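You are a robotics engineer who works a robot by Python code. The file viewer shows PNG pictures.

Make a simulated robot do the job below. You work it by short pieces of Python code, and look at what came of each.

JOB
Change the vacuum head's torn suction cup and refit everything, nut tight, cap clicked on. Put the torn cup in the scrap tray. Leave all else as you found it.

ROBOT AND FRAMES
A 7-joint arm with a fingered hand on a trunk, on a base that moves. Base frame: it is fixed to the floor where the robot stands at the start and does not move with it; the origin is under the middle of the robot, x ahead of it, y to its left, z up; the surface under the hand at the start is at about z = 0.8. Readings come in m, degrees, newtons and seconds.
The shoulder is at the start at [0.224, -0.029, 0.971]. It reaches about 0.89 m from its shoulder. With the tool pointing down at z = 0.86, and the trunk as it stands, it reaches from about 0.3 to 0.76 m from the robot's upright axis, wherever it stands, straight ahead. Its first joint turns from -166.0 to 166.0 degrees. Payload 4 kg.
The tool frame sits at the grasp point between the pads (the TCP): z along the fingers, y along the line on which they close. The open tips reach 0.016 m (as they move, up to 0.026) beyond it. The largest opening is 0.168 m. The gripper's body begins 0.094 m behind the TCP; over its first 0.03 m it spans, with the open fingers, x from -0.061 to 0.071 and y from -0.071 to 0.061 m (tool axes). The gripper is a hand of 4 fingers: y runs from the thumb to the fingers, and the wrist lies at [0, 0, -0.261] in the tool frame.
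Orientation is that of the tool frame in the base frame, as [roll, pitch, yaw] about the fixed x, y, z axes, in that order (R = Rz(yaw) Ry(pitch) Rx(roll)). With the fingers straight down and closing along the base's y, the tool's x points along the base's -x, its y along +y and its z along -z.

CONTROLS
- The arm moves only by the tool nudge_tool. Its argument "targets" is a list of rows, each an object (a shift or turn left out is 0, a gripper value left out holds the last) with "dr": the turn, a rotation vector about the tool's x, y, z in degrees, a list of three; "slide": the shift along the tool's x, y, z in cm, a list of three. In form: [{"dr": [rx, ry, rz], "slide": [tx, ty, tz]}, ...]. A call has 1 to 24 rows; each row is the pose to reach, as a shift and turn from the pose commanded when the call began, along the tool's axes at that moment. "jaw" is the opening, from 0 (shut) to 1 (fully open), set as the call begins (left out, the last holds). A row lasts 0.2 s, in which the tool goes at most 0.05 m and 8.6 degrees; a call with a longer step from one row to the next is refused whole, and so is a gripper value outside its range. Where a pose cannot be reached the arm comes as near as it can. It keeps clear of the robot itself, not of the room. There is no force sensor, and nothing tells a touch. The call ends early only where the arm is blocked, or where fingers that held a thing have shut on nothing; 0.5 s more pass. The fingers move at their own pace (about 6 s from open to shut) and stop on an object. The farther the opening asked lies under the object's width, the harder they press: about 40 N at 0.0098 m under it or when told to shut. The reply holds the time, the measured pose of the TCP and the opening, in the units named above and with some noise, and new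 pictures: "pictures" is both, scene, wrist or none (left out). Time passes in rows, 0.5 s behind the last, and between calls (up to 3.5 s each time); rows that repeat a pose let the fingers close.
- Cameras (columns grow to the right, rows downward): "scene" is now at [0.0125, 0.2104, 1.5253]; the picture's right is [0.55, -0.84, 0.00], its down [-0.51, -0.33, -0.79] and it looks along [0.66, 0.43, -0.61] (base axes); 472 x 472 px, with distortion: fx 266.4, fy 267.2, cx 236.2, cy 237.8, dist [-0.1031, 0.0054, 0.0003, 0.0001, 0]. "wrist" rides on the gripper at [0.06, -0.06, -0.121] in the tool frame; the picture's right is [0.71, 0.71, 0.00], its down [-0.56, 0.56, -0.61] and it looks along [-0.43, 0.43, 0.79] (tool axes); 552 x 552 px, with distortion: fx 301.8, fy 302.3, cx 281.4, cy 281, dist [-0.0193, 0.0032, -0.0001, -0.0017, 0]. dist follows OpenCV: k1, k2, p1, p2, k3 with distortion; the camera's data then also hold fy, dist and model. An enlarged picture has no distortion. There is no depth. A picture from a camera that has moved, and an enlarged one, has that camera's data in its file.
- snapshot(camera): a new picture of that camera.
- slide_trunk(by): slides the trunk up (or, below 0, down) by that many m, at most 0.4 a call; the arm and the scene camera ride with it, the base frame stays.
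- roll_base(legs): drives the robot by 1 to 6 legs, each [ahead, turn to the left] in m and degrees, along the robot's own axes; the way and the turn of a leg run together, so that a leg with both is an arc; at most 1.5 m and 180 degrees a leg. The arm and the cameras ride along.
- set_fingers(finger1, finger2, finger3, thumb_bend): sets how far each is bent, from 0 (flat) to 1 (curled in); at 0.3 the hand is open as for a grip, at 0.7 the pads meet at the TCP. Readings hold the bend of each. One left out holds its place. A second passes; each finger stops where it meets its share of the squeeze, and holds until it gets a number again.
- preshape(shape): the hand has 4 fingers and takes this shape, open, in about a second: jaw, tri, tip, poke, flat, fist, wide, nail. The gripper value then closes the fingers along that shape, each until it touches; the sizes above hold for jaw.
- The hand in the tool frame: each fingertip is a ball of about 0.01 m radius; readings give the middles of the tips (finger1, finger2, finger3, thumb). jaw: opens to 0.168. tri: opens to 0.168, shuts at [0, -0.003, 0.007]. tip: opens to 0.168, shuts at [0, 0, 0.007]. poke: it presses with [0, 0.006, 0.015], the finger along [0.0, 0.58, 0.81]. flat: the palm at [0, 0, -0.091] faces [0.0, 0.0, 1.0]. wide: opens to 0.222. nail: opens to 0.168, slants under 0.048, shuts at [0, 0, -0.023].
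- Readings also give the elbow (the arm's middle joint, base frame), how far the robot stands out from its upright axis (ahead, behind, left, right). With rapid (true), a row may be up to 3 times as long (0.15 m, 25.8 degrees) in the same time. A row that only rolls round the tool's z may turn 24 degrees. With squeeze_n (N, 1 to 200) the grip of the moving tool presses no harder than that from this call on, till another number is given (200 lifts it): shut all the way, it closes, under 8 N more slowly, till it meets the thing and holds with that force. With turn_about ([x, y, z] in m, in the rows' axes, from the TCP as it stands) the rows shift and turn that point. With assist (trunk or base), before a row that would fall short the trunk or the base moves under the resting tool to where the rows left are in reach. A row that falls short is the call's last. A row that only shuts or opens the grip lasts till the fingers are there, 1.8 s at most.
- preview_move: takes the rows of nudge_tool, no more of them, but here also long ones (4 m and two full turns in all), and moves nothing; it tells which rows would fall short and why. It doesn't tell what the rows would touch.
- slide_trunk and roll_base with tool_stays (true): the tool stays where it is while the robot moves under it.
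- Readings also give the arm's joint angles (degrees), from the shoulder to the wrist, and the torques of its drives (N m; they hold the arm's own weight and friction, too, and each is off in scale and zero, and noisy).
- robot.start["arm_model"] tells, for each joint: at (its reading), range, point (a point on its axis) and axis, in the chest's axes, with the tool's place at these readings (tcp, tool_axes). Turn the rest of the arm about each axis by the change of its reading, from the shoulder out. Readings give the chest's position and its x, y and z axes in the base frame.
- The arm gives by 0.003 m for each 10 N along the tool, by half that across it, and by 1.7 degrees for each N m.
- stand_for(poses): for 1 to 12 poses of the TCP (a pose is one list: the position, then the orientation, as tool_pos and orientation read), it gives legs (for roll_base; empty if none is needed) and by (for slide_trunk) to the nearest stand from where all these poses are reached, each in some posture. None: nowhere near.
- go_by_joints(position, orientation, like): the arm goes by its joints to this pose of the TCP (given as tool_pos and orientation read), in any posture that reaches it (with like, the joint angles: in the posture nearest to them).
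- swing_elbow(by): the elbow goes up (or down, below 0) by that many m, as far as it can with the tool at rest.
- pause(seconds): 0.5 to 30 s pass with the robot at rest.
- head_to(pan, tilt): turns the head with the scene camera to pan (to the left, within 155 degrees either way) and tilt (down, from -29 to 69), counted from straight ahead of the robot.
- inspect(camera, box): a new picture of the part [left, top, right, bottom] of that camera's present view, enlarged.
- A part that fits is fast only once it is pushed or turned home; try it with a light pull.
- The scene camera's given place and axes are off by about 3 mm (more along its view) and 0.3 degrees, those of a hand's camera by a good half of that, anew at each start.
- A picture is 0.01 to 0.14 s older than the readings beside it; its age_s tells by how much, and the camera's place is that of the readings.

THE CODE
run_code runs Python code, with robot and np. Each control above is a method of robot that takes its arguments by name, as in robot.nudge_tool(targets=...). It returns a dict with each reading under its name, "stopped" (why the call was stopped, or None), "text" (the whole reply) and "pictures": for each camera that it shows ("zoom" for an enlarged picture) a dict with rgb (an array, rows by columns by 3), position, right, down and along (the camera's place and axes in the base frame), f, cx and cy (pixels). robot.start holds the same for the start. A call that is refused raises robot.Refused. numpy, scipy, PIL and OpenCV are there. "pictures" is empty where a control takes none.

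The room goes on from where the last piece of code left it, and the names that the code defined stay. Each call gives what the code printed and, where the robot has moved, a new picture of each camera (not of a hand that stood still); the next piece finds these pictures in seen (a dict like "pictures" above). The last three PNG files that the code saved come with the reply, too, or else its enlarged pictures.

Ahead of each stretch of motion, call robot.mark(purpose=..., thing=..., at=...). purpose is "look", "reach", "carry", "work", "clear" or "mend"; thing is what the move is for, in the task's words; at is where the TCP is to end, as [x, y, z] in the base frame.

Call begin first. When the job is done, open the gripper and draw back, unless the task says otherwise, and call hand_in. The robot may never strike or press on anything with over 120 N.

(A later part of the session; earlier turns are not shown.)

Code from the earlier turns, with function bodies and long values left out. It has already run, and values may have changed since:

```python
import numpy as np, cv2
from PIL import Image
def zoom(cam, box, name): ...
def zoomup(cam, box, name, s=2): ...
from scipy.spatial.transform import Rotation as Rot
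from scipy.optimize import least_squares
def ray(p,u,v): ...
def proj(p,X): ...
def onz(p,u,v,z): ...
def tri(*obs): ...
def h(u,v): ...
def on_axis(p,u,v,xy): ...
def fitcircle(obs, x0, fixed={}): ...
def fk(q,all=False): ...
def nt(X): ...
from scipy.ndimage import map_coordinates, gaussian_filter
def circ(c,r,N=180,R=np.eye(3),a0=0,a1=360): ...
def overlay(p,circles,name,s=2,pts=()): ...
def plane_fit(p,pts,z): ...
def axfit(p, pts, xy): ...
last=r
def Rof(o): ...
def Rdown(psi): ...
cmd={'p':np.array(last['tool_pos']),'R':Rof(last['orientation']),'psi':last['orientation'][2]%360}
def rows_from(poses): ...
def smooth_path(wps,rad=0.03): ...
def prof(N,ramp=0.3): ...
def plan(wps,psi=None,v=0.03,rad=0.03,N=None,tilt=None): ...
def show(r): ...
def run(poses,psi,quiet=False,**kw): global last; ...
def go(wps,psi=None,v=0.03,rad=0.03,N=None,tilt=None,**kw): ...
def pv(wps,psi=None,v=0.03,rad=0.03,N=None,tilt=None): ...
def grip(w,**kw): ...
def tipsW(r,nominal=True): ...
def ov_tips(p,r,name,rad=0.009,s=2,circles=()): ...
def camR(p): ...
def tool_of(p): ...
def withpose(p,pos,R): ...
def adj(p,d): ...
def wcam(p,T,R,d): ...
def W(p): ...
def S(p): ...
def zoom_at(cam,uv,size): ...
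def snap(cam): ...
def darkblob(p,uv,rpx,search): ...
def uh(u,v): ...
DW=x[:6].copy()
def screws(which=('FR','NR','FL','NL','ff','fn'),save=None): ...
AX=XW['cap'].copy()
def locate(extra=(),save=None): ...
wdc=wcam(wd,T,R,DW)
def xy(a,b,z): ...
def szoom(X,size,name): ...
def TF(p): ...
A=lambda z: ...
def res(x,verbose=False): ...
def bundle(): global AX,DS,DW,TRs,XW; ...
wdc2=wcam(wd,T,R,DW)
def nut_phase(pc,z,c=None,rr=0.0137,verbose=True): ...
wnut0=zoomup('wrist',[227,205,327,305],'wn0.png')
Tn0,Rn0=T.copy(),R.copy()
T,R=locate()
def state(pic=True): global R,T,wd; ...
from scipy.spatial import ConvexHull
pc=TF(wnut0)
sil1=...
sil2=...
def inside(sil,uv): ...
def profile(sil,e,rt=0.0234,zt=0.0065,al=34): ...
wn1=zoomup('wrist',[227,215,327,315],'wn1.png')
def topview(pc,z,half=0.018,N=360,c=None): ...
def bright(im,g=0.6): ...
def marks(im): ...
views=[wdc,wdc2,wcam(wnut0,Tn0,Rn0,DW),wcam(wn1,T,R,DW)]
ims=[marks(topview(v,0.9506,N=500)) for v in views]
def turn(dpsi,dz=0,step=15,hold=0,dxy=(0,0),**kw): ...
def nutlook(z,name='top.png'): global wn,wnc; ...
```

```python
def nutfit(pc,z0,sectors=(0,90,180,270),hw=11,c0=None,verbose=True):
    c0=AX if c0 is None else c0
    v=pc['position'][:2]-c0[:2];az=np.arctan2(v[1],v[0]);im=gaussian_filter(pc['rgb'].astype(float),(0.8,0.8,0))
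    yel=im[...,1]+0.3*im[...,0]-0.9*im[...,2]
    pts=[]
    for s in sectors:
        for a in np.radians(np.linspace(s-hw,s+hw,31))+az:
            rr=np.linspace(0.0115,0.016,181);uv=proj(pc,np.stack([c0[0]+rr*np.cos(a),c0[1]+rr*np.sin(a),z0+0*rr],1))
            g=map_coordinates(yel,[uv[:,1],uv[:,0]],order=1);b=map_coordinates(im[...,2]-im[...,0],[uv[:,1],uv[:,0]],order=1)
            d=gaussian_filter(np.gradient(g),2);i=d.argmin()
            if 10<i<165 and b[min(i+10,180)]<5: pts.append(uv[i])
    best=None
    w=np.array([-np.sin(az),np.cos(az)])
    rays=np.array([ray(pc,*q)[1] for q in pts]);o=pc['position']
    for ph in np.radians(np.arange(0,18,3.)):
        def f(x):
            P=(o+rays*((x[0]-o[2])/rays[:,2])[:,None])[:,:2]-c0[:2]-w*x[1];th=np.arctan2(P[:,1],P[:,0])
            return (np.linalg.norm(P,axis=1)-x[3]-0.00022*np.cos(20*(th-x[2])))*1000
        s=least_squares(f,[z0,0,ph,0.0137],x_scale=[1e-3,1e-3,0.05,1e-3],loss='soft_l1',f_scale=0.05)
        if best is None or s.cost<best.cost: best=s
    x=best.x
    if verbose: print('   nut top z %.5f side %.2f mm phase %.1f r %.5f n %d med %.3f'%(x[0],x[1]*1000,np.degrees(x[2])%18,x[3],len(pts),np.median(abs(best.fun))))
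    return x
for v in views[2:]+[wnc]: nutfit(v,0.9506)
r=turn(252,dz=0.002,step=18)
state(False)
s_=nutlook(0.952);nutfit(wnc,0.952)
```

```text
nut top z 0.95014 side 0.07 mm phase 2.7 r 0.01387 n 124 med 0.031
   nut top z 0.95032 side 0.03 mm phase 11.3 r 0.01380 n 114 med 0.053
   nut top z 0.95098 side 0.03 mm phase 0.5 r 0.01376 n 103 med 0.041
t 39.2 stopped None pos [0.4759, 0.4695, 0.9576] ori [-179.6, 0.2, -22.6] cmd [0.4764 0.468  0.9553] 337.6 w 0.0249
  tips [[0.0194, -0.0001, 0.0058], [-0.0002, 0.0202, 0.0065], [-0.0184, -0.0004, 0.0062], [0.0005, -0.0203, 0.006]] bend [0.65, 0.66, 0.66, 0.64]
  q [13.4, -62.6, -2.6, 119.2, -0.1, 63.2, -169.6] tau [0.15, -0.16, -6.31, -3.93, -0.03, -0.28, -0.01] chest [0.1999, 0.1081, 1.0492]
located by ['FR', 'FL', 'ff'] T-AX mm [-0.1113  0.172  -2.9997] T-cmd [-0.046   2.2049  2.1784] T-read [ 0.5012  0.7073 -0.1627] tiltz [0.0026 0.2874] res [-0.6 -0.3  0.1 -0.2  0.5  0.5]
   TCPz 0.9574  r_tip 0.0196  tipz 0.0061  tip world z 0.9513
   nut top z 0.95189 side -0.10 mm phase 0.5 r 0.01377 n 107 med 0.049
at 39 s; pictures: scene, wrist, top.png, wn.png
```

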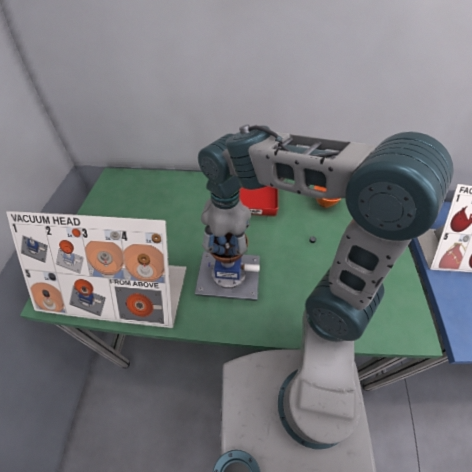

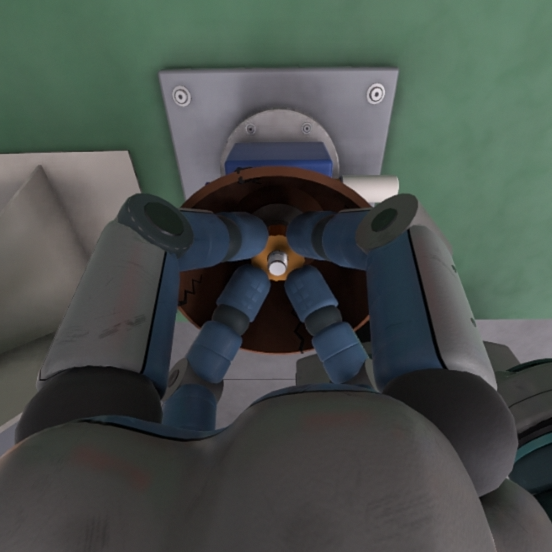

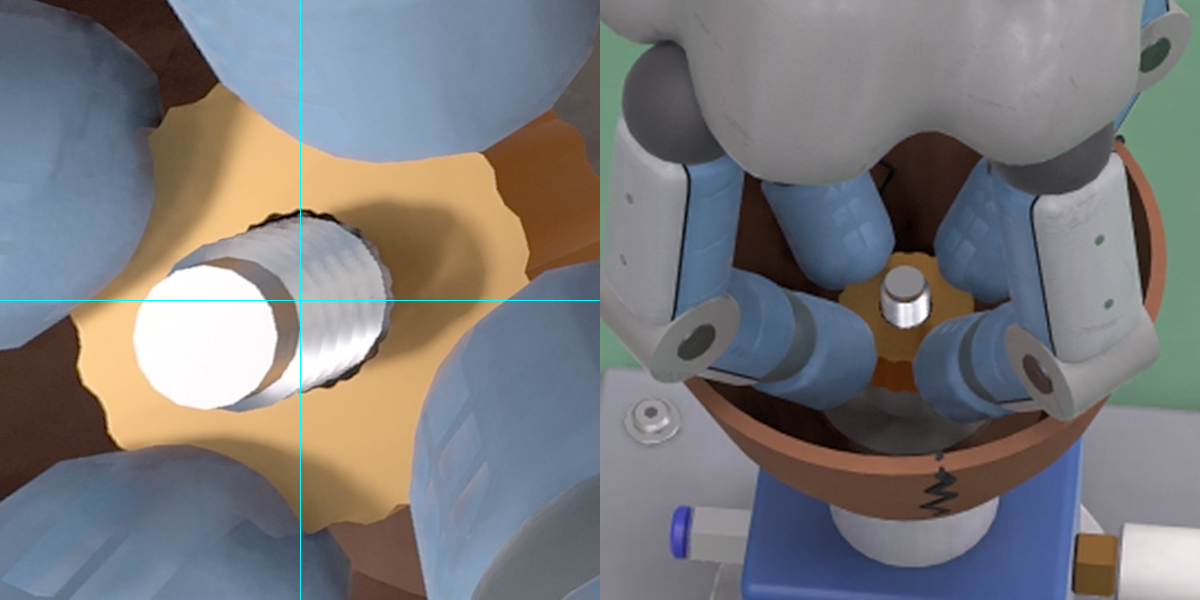

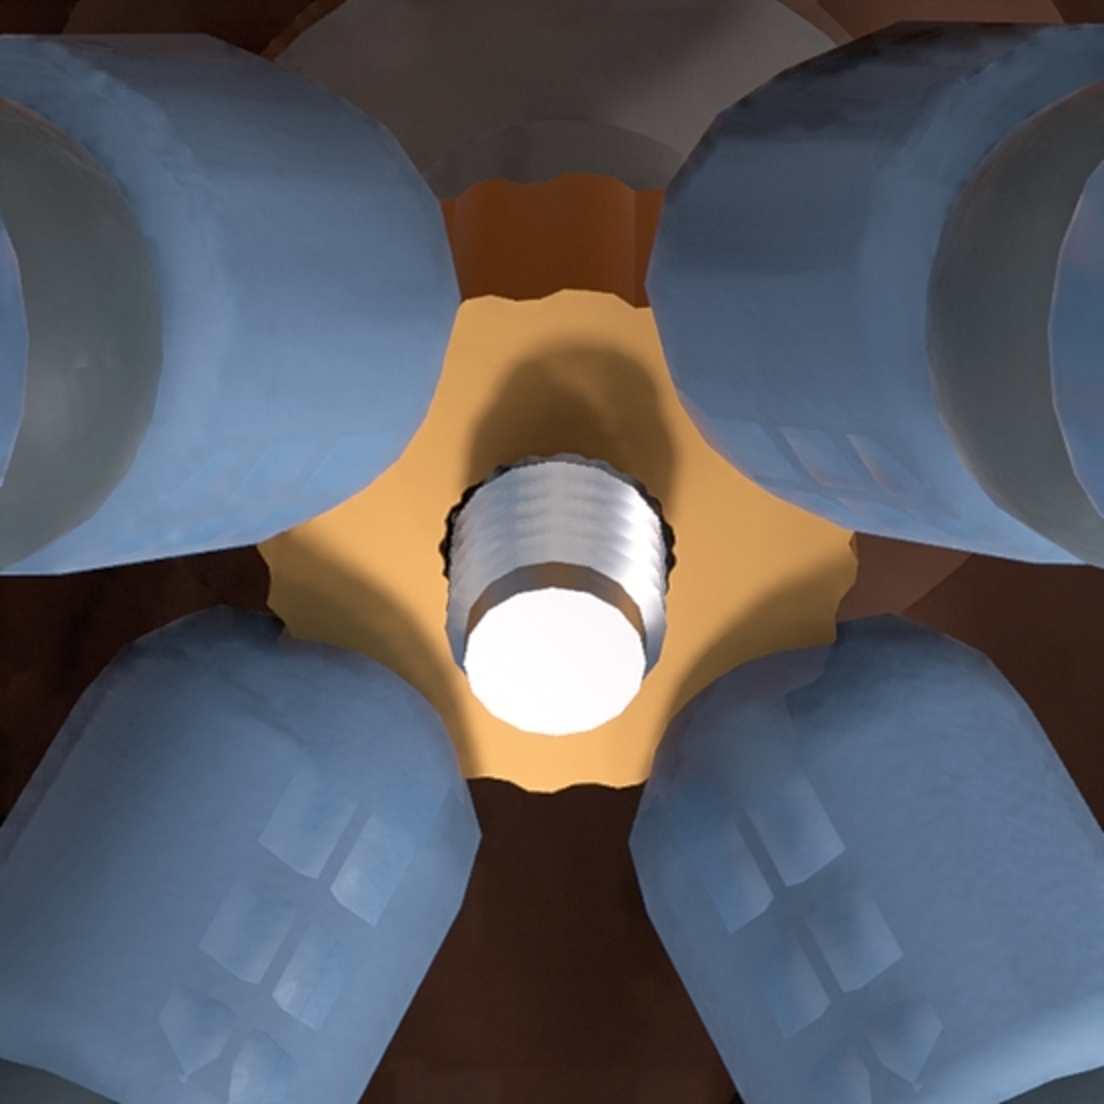

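```python
turns_off=351
p0=cmd['p'].copy()
r=run([(p0+[0,0,dz],cmd['R']) for dz in (0.002,0.004,0.005)],cmd['psi'])
state(False)
s_=nutlook(0.953);nutfit(wnc,0.953)
```

```text
t 40.3 stopped None pos [0.4764, 0.4691, 0.9634] ori [-179.6, 0.1, -22.6] cmd [0.4764 0.468  0.9603] 337.6 w 0.0229
  tips [[0.015, 0.0003, 0.003], [0.0006, 0.0135, 0.0033], [-0.0132, 0.0004, 0.0033], [-0.0003, -0.0138, 0.0033]] bend [0.69, 0.7, 0.7, 0.65]
  q [13.3, -62.7, -3.2, 118.8, 0.0, 64.2, -169.5] tau [-0.58, -0.71, -6.8, -4.21, -0.15, -0.08, -0.03] chest [0.2001, 0.1082, 1.0493]
located by ['FR', 'FL', 'ff'] T-AX mm [-0.571  -0.3537  1.9192] T-cmd [-0.5056  1.6791  2.0972] T-read [-0.4584  0.5815 -1.0439] tiltz [-0.0588  0.3107] res [-0.2 -0.8  0.   0.2  0.3  0.6]
   TCPz 0.9624  r_tip 0.0139  tipz 0.0032  tip world z 0.9591
   nut top z 0.95155 side -5.12 mm phase 5.4 r 0.01457 n 35 med 0.111
at 40 s; pictures: scene, wrist, top.png, wn.png
```

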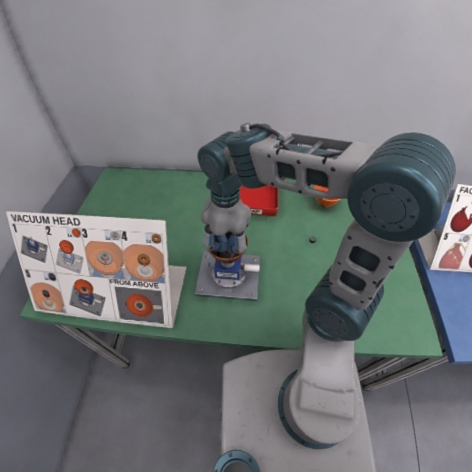

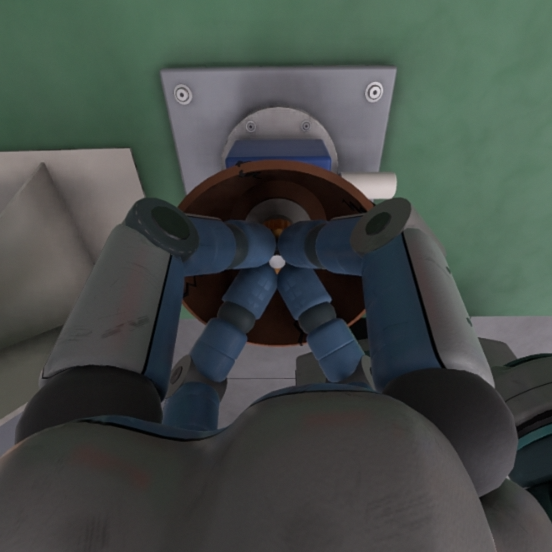

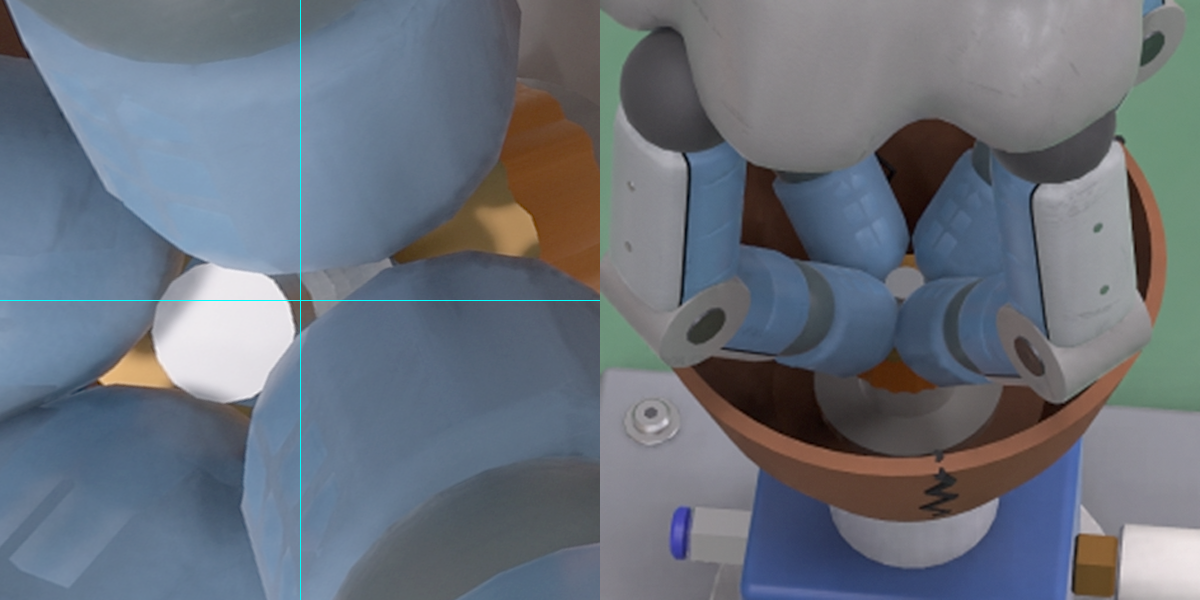

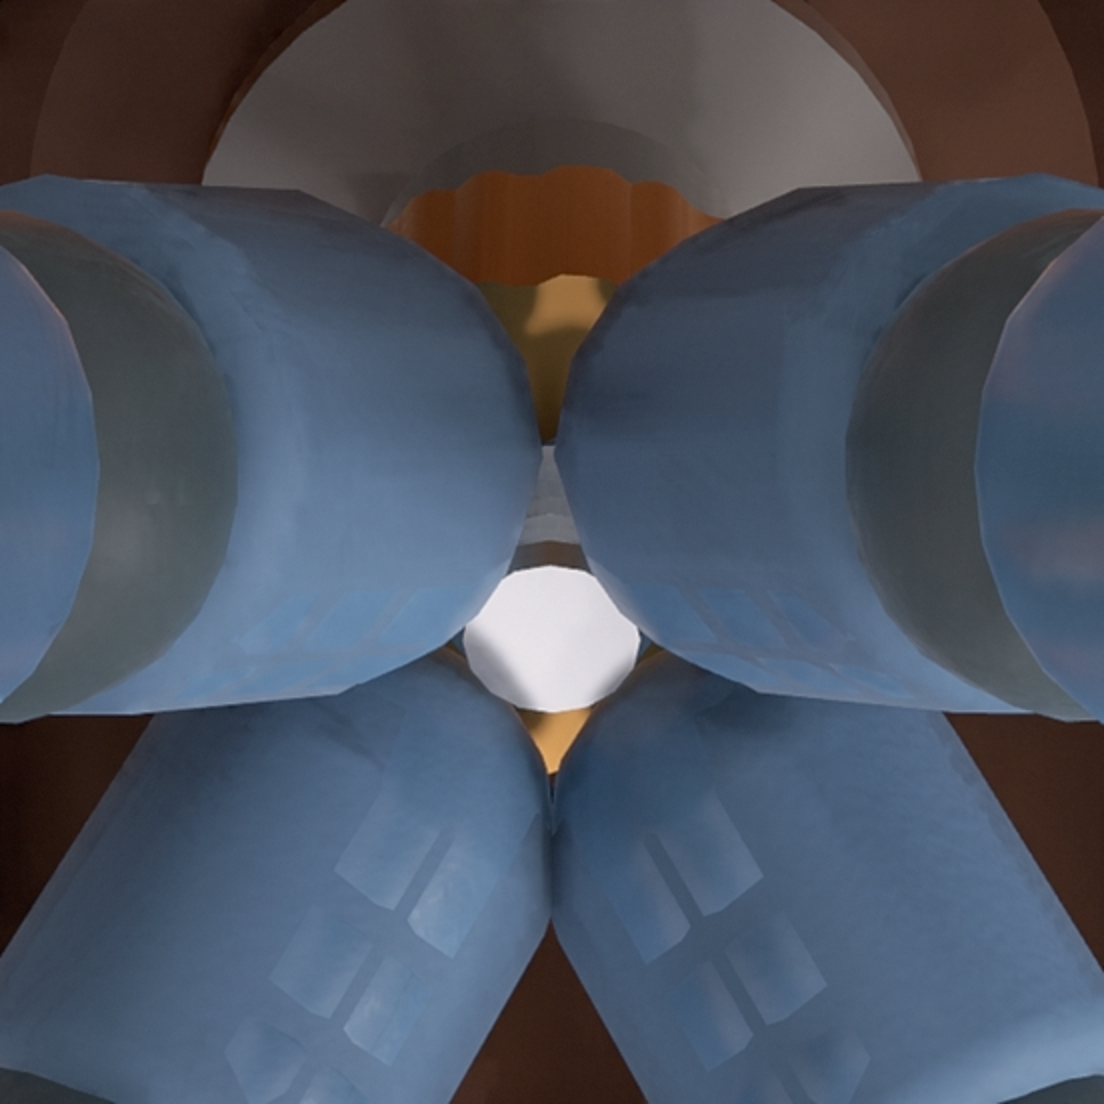

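```python
robot.mark(purpose="work",thing="nut",at=[AX[0],AX[1],0.957])
r=turn(-351,dz=0.9605-cmd['p'][2],step=23.5,hold=2,jaw=0.0295/0.168,squeeze_n=5)
state(False);s_=nutlook(0.952);nutfit(wnc,0.952)
pxy=cmd['p'].copy()
def Z(z): return np.array([cmd['p'][0],cmd['p'][1],z])
r=run([(Z(z),cmd['R']) for z in (0.958,0.9565)],cmd['psi'],quiet=True)
r=run([(Z(z),cmd['R']) for z in (0.956,0.955,0.954,0.9535)],cmd['psi'],jaw=0.021/0.168,squeeze_n=5)
state(False);s_=nutlook(0.952);nutfit(wnc,0.952)
```

```text
t 45.3 stopped None pos [0.4775, 0.4693, 0.9606] ori [-179.9, 0.1, -13.5] cmd [0.4764 0.468  0.9605] -13.4 w 0.0292
  tips [[0.0245, -0.0002, 0.0064], [0.0001, 0.0243, 0.0073], [-0.0238, 0.0004, 0.0073], [0.0, -0.0236, 0.0061]] bend [0.63, 0.63, 0.63, 0.63]
  q [-31.7, 7.3, -16.2, 131.7, -0.3, 64.4, 156.5] tau [-0.41, -0.61, -5.01, -6.04, 0.08, -0.12, -0.05] chest [0.2001, 0.1085, 1.0495]
located by ['FR', 'FL', 'ff'] T-AX mm [ 0.6137 -0.5409  0.136 ] T-cmd [0.679  1.4919 0.0729] T-read [-0.3738  0.1944 -0.0271] tiltz [-0.1026  0.1038] res [-0.5 -0.5  0.  -0.2  0.4  0.6]
   TCPz 0.9606  r_tip 0.0241  tipz 0.0068  tip world z 0.9538
   nut top z 0.95193 side -0.04 mm phase 17.9 r 0.01381 n 124 med 0.048
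t 47.2 stopped None pos [0.477, 0.4701, 0.9565] ori [-179.9, 0.0, -13.2] cmd [0.4764 0.468  0.9535] -13.4 w 0.0255
  tips [[0.0204, -0.0001, 0.0063], [0.0003, 0.0199, 0.0062], [-0.0201, 0.0, 0.0053], [0.0004, -0.0206, 0.0059]] bend [0.65, 0.65, 0.65, 0.64]
  q [-31.8, 7.2, -15.7, 132.3, -0.2, 63.3, 156.4] tau [0.01, -0.19, -3.56, -4.23, -0.08, -0.29, -0.01] chest [0.1999, 0.1082, 1.0496]
located by ['FR', 'FL', 'ff'] T-AX mm [ 0.4451 -0.1234 -4.4298] T-cmd [0.5104 1.9094 2.5072] T-read [-0.0424 -0.1882 -0.4928] tiltz [-0.0836  0.1471] res [-0.3 -0.4  0.1 -0.2  0.2  0.7]
   TCPz 0.9560  r_tip 0.0203  tipz 0.0059  tip world z 0.9501
   nut top z 0.95185 side -0.17 mm phase 17.9 r 0.01382 n 122 med 0.053
at 47 s; pictures: scene, wrist, top.png, wn.png
```

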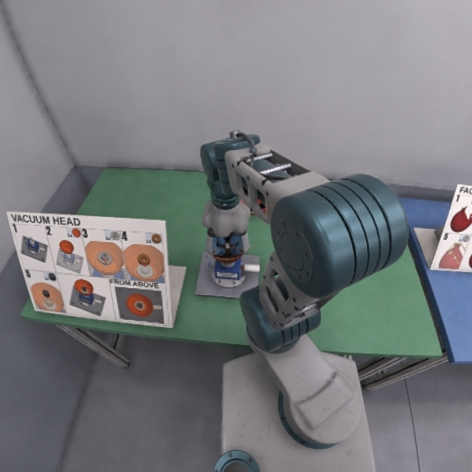

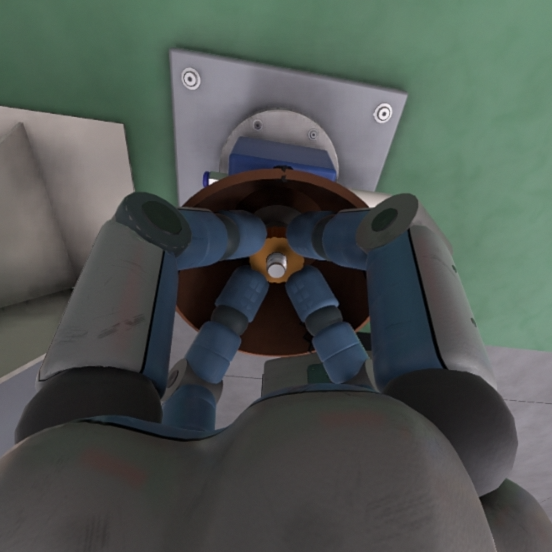

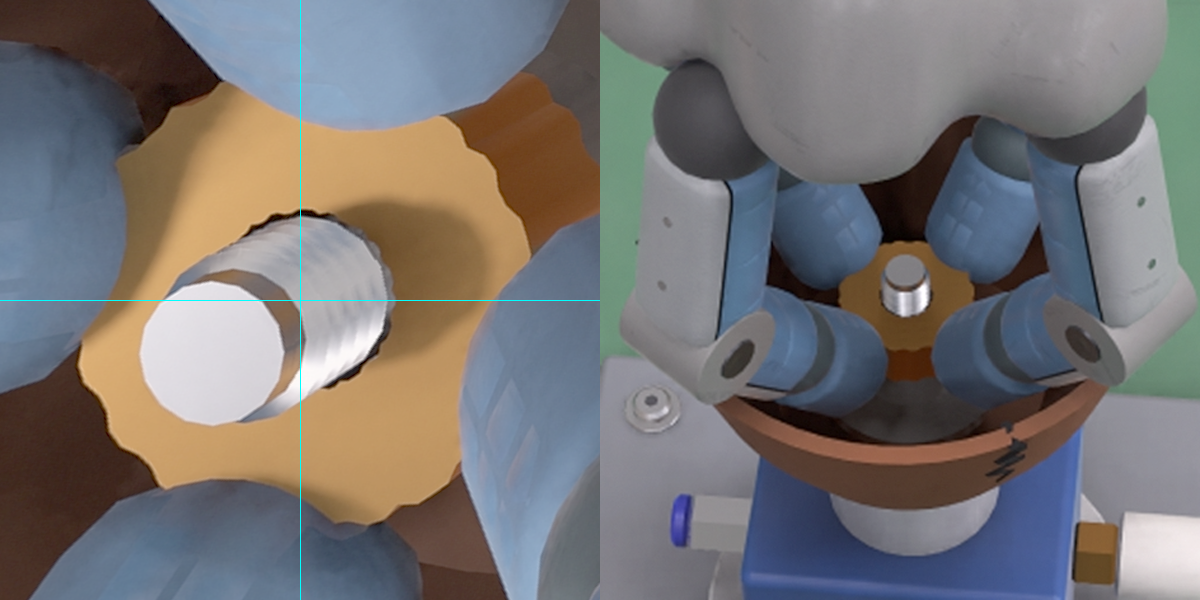

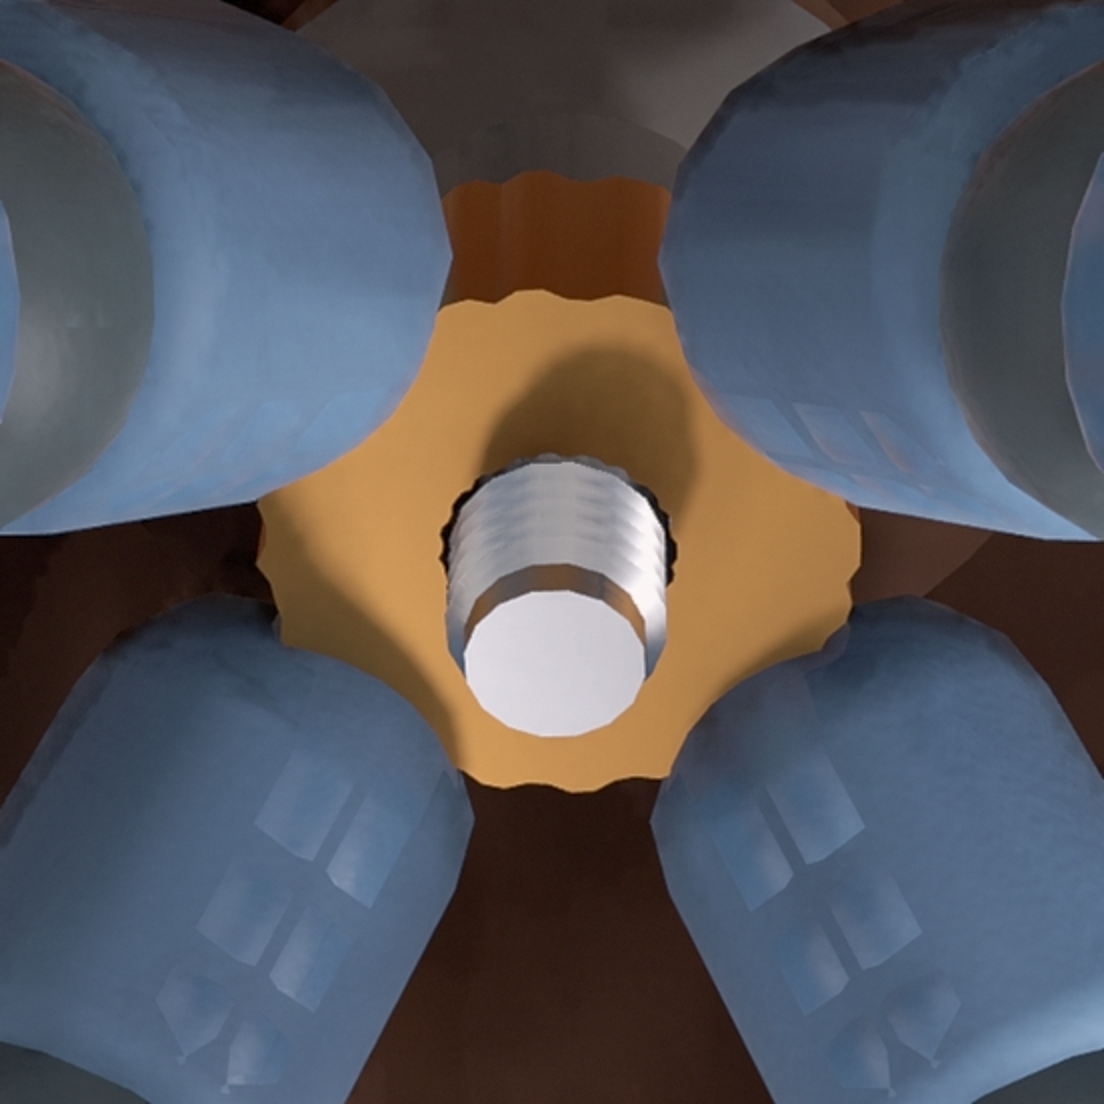

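```python
r=turn(348,dz=0.004,step=21,jaw=0.021/0.168,squeeze_n=7)
turns_off+=348
state(False);s_=nutlook(0.9533);nutfit(wnc,0.9533)
```

```text
t 52.6 stopped None pos [0.4783, 0.4707, 0.9592] ori [179.9, 0.1, -25.4] cmd [0.4764 0.468  0.9575] 334.6 w 0.024
  tips [[0.0204, -0.0001, 0.0063], [0.0003, 0.0199, 0.0062], [-0.0201, 0.0, 0.0053], [0.0, -0.0205, 0.007]] bend [0.65, 0.65, 0.65, 0.64]
  q [13.0, -61.9, -2.6, 119.1, -0.3, 63.7, -167.0] tau [0.91, 0.23, -7.84, -4.38, 0.17, 0.34, 0.02] chest [0.2, 0.1085, 1.0497]
located by ['FR', 'FL', 'ff'] T-AX mm [ 0.3664 -0.2    -2.4728] T-cmd [0.4317 1.8328 0.4642] T-read [-1.4211 -0.8648 -1.2358] tiltz [-0.1997 -0.1955] res [-0.3  0.  -0.1 -0.4  0.4  0.4]
   TCPz 0.9580  r_tip 0.0202  tipz 0.0062  tip world z 0.9518
   nut top z 0.95325 side 0.01 mm phase 6.0 r 0.01380 n 124 med 0.048
at 53 s; pictures: scene, wrist, top.png, wn.png
```

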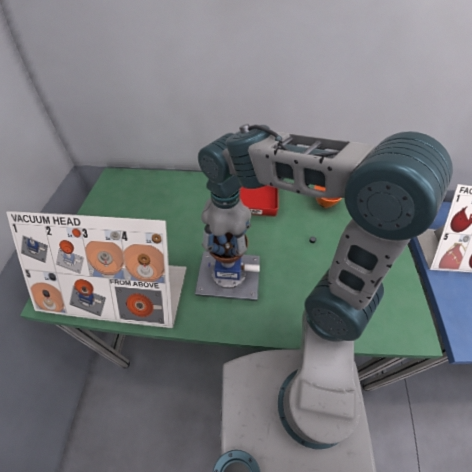

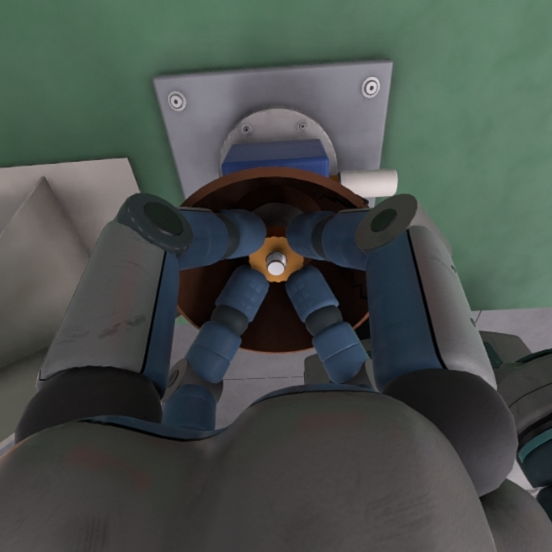

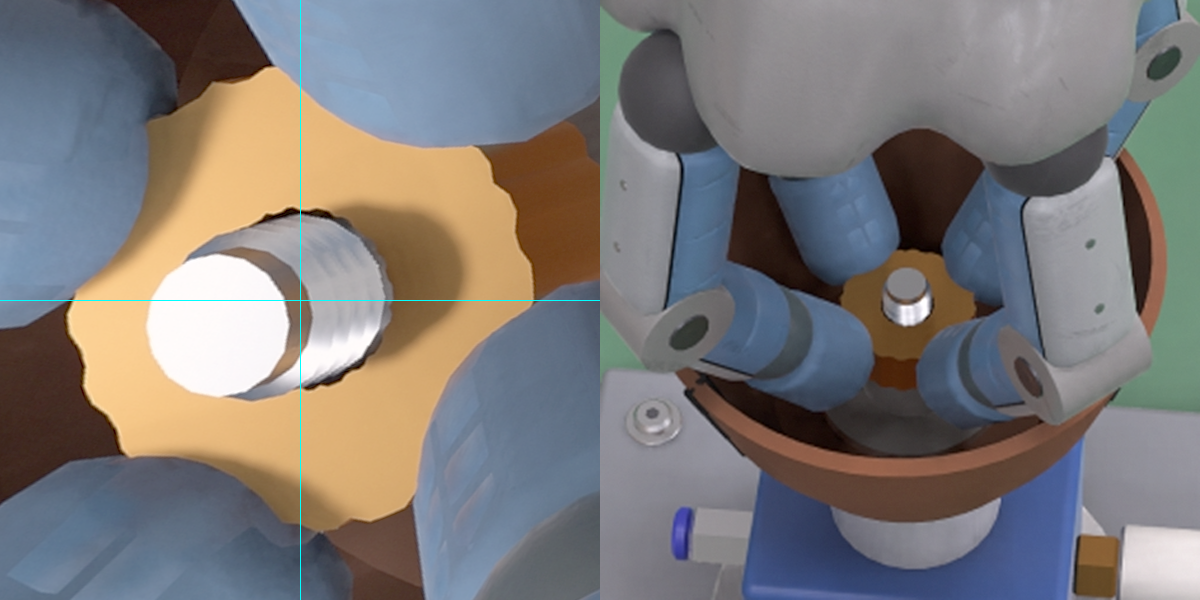

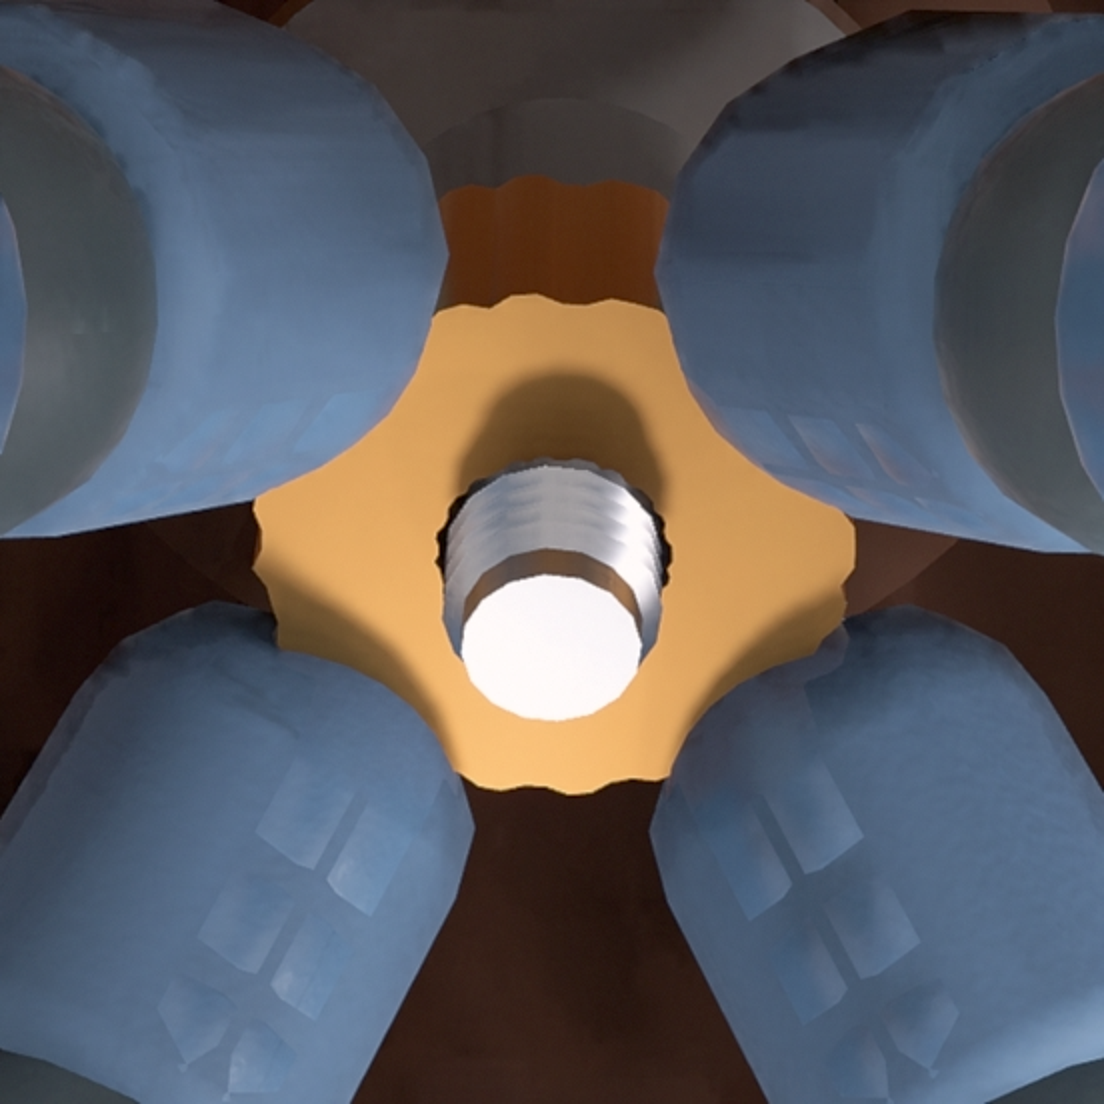

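```python
def rewind(psi,z,w=0.0295):
    return turn(psi-cmd['psi'],dz=z-cmd['p'][2],step=23.5,hold=1,jaw=w/0.168,squeeze_n=5,quiet=True)
def turnz(psi,zs,step=23.5,hold=0,**kw):
    # zs: list of (fraction of rows, z)
    dpsi=psi-cmd['psi'];N=3
    while np.diff(np.r_[0,prof(N,0.2)]).max()*abs(dpsi)>step and N<24-hold: N+=1
    s=np.r_[np.zeros(hold),prof(N,0.2)];fr=(np.arange(len(s))+1)/len(s)
    zz_=np.interp(fr,[0]+[a for a,b in zs],[cmd['p'][2]]+[b for a,b in zs])
    poses=[(Z(z),cmd['R']@Rot.from_euler('z',-dpsi*a,degrees=True).as_matrix()) for a,z in zip(s,zz_)]
    return run(poses,psi,**kw)
r=turnz(-18,[(0.1,0.9605),(0.9,0.9605),(1,0.959)],hold=1,jaw=0.029/0.168,squeeze_n=5,quiet=True)
r=run([(Z(z),cmd['R']) for z in (0.957,0.956)],cmd['psi'],jaw=0.021/0.168,squeeze_n=7)
state(False);s_=nutlook(0.9533);nutfit(wnc,0.9533)
r=turnz(334.6,[(0.8,0.958),(1,0.959)],step=21)
turns_off+=352
state(False);s_=nutlook(0.9548);nutfit(wnc,0.9548)
```

```text
t 57.6 stopped None pos [0.4772, 0.4701, 0.9573] ori [179.9, 0.2, -18.1] cmd [0.4764 0.468  0.956 ] -18 w 0.0264
  tips [[0.0214, -0.0003, 0.0059], [0.0004, 0.0197, 0.0059], [-0.0205, 0.0, 0.0065], [0.0004, -0.0205, 0.0054]] bend [0.65, 0.65, 0.65, 0.64]
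  q [-31.2, 6.3, -15.7, 132.1, -0.4, 63.8, 161.8] tau [-0.4, -0.48, -4.23, -4.94, -0.04, 0.01, 0.01] chest [0.2, 0.1083, 1.0491]
located by ['FR', 'FL', 'ff'] T-AX mm [ 0.2686 -0.5862 -3.6083] T-cmd [0.3339 1.4467 0.8286] T-read [-0.4189 -0.6509 -0.4714] tiltz [-0.2904  0.0736] res [-0.5 -0.2  0.2 -0.4  0.3  0.6]
   TCPz 0.9568  r_tip 0.0205  tipz 0.0059  tip world z 0.9509
   nut top z 0.95333 side -0.29 mm phase 7.0 r 0.01377 n 124 med 0.053
t 62.1 stopped None pos [0.4765, 0.4682, 0.9589] ori [179.8, -0.2, -25.3] cmd [0.4764 0.468  0.959 ] 334.6 w 0.0267
  tips [[0.0214, -0.0003, 0.0059], [0.0004, 0.0197, 0.0059], [-0.0205, 0.0, 0.0065], [0.0004, -0.0205, 0.0054]] bend [0.65, 0.65, 0.65, 0.64]
  q [12.9, -62.2, -2.7, 118.9, 0.3, 64.0, -167.2] tau [0.84, -0.9, -9.13, -5.67, 0.06, -0.14, -0.03] chest [0.2001, 0.1085, 1.0491]
located by ['FR', 'FL', 'ff'] T-AX mm [ 0.2797 -0.4005 -1.9414] T-cmd [ 0.345   1.6323 -0.5045] T-read [ 0.2922  1.4347 -0.4045] tiltz [-0.0309 -0.2455] res [-0.1  0.1  0.1 -0.5 -0.   0.4]
   TCPz 0.9585  r_tip 0.0205  tipz 0.0059  tip world z 0.9526
   nut top z 0.95466 side -0.24 mm phase 18.0 r 0.01379 n 124 med 0.052
at 62 s; pictures: scene, wrist, top.png, wn.png
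```

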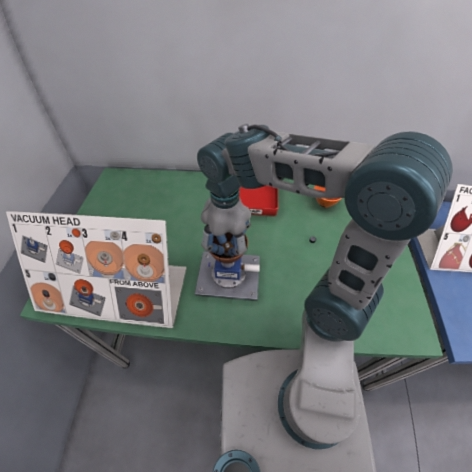

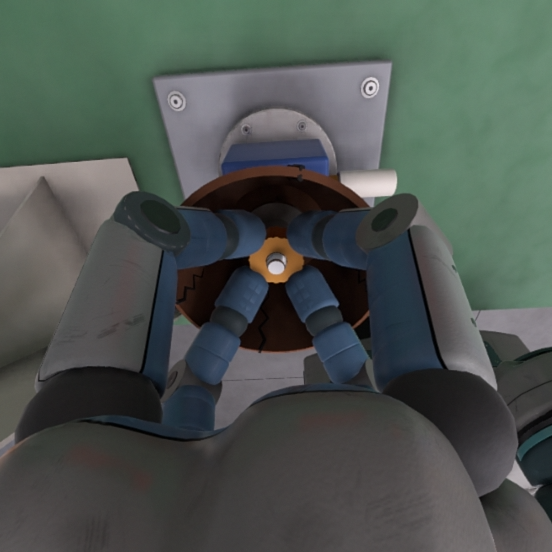

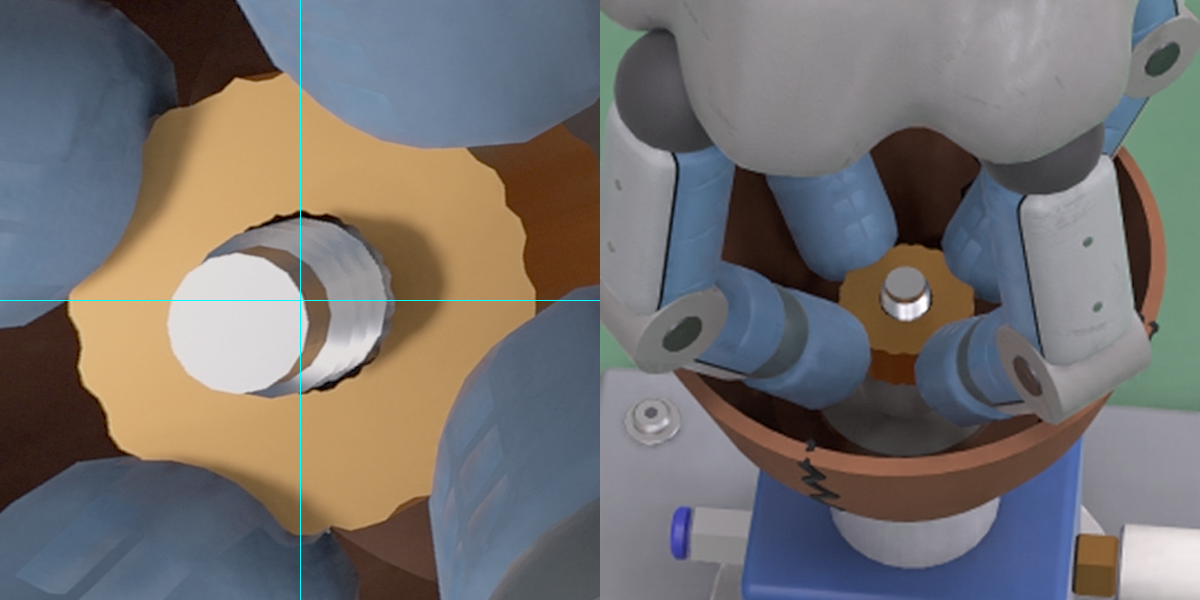

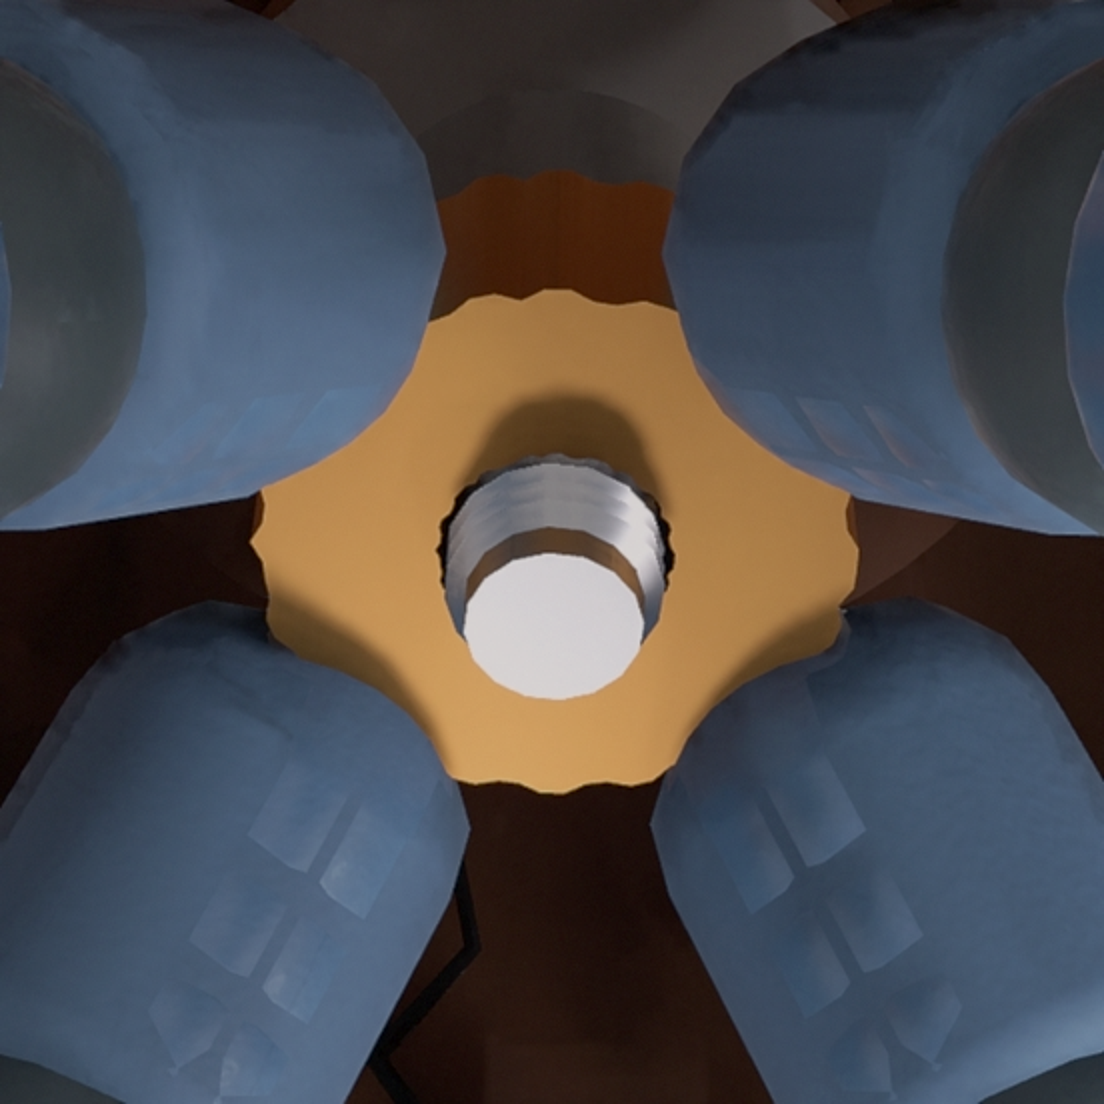

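```python
import io,contextlib
def measure(zg):
    global T,R
    with contextlib.redirect_stdout(io.StringIO()):
        T,R=locate()
    nutlook(zg);x=nutfit(wnc,zg,verbose=False);ft=np.array(last['fingertips'])
    print('t %.0f nut top %.5f side %.2f ph %.1f r %.5f | T-AX %s T-cmd z %.1f | r_tip %.4f tipz %.4f w %.4f q7 %.0f tau %s'%(last['clock'],x[0],x[1]*1e3,np.degrees(x[2])%18,x[3],np.round((T-AX)*1e3,1),(T-cmd['p'])[2]*1e3,np.linalg.norm(ft[:,:2],axis=1).mean(),ft[:,2].mean(),last['width'],last['joint angles'][6],last['joint torques']))
    return x[0]
ztop=0.95466
def off_cycle():
    global ztop,turns_off
    zg=ztop+0.003;zr=max(zg,0.9605)
    r=turnz(-18,[(0.1,zr),(0.9,zr),(1,max(zg,0.9595))],hold=1,jaw=0.029/0.168,squeeze_n=7,quiet=True)
    if r['stopped']: return False
    r=run([(Z(zg),cmd['R'])]*2,cmd['psi'],jaw=0.021/0.168,squeeze_n=7,quiet=True)
    r=turnz(334.6,[(0.8,zg+0.0017),(1,zg+0.0025)],step=23,quiet=True)
    turns_off+=352
    z=measure(ztop+0.0015);d=z-ztop;ztop=z
    return (not r['stopped']) and 0.0011<d<0.00185
for i in range(4):
    if not off_cycle(): print('check');break
```

```text
t 72 nut top 0.95536 side -0.07 ph 3.9 r 0.01385 | T-AX [ 0.8 -0.5 -0.4] T-cmd z -0.1 | r_tip 0.0210 tipz 0.0056 w 0.0284 q7 -167 tau [0.03, -0.9, -8.82, -5.26, -0.26, -0.04, -0.06]
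check
at 72 s; pictures: scene, wrist, top.png, wn.png
```

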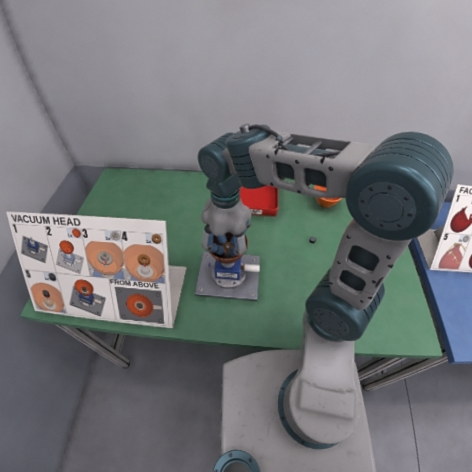

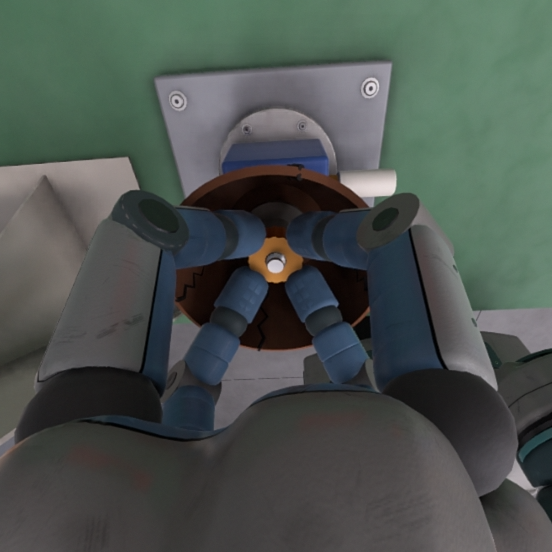

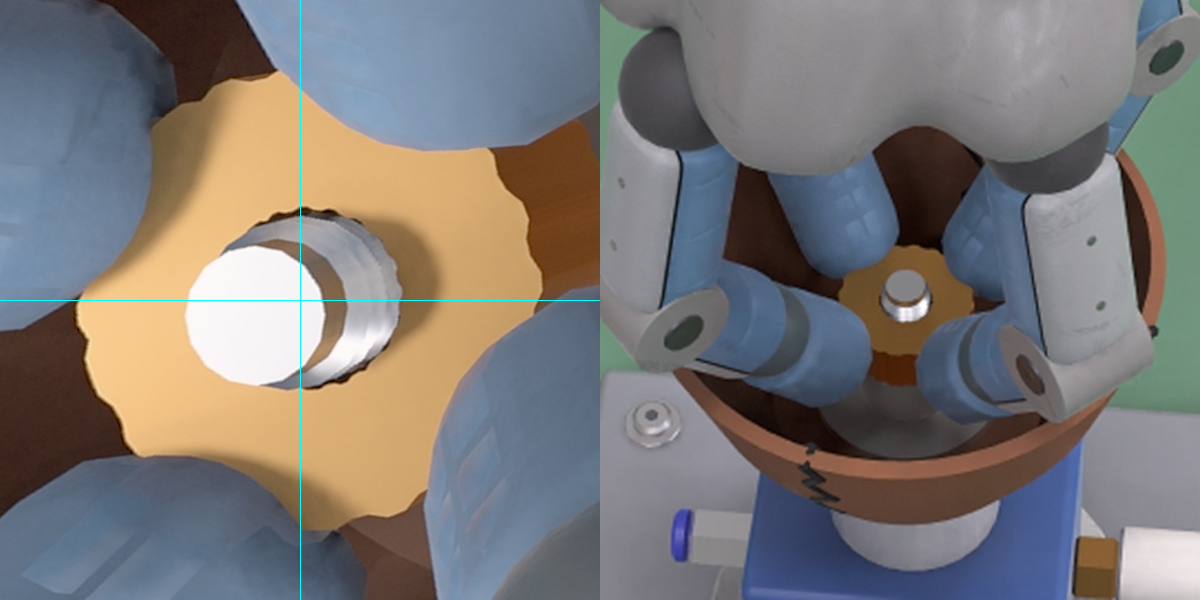

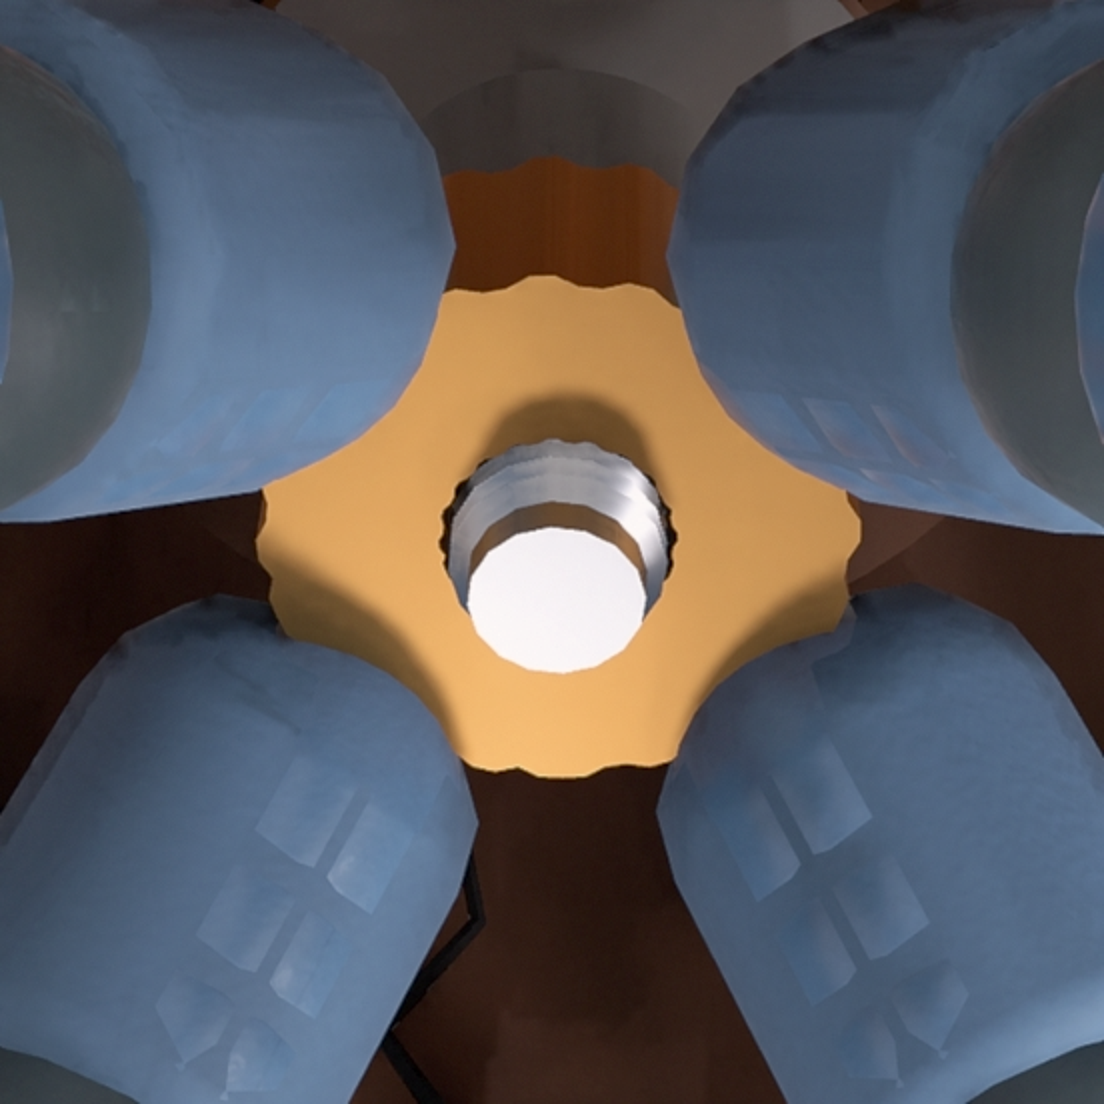

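```python
z0=cmd['p'][2]
r=run([(Z(z0+d),cmd['R']) for d in (0.001,0.002)],cmd['psi'],quiet=True)
z=measure(0.957)
```

```text
t 72 nut top 0.95555 side -0.00 ph 3.9 r 0.01383 | T-AX [ 0.7 -0.5  0.3] T-cmd z -1.5 | r_tip 0.0210 tipz 0.0059 w 0.0281 q7 -167 tau [0.08, -0.18, -10.59, -6.73, -0.05, -0.02, 0.03]
at 72 s; pictures: scene, wrist, top.png, wn.png
```

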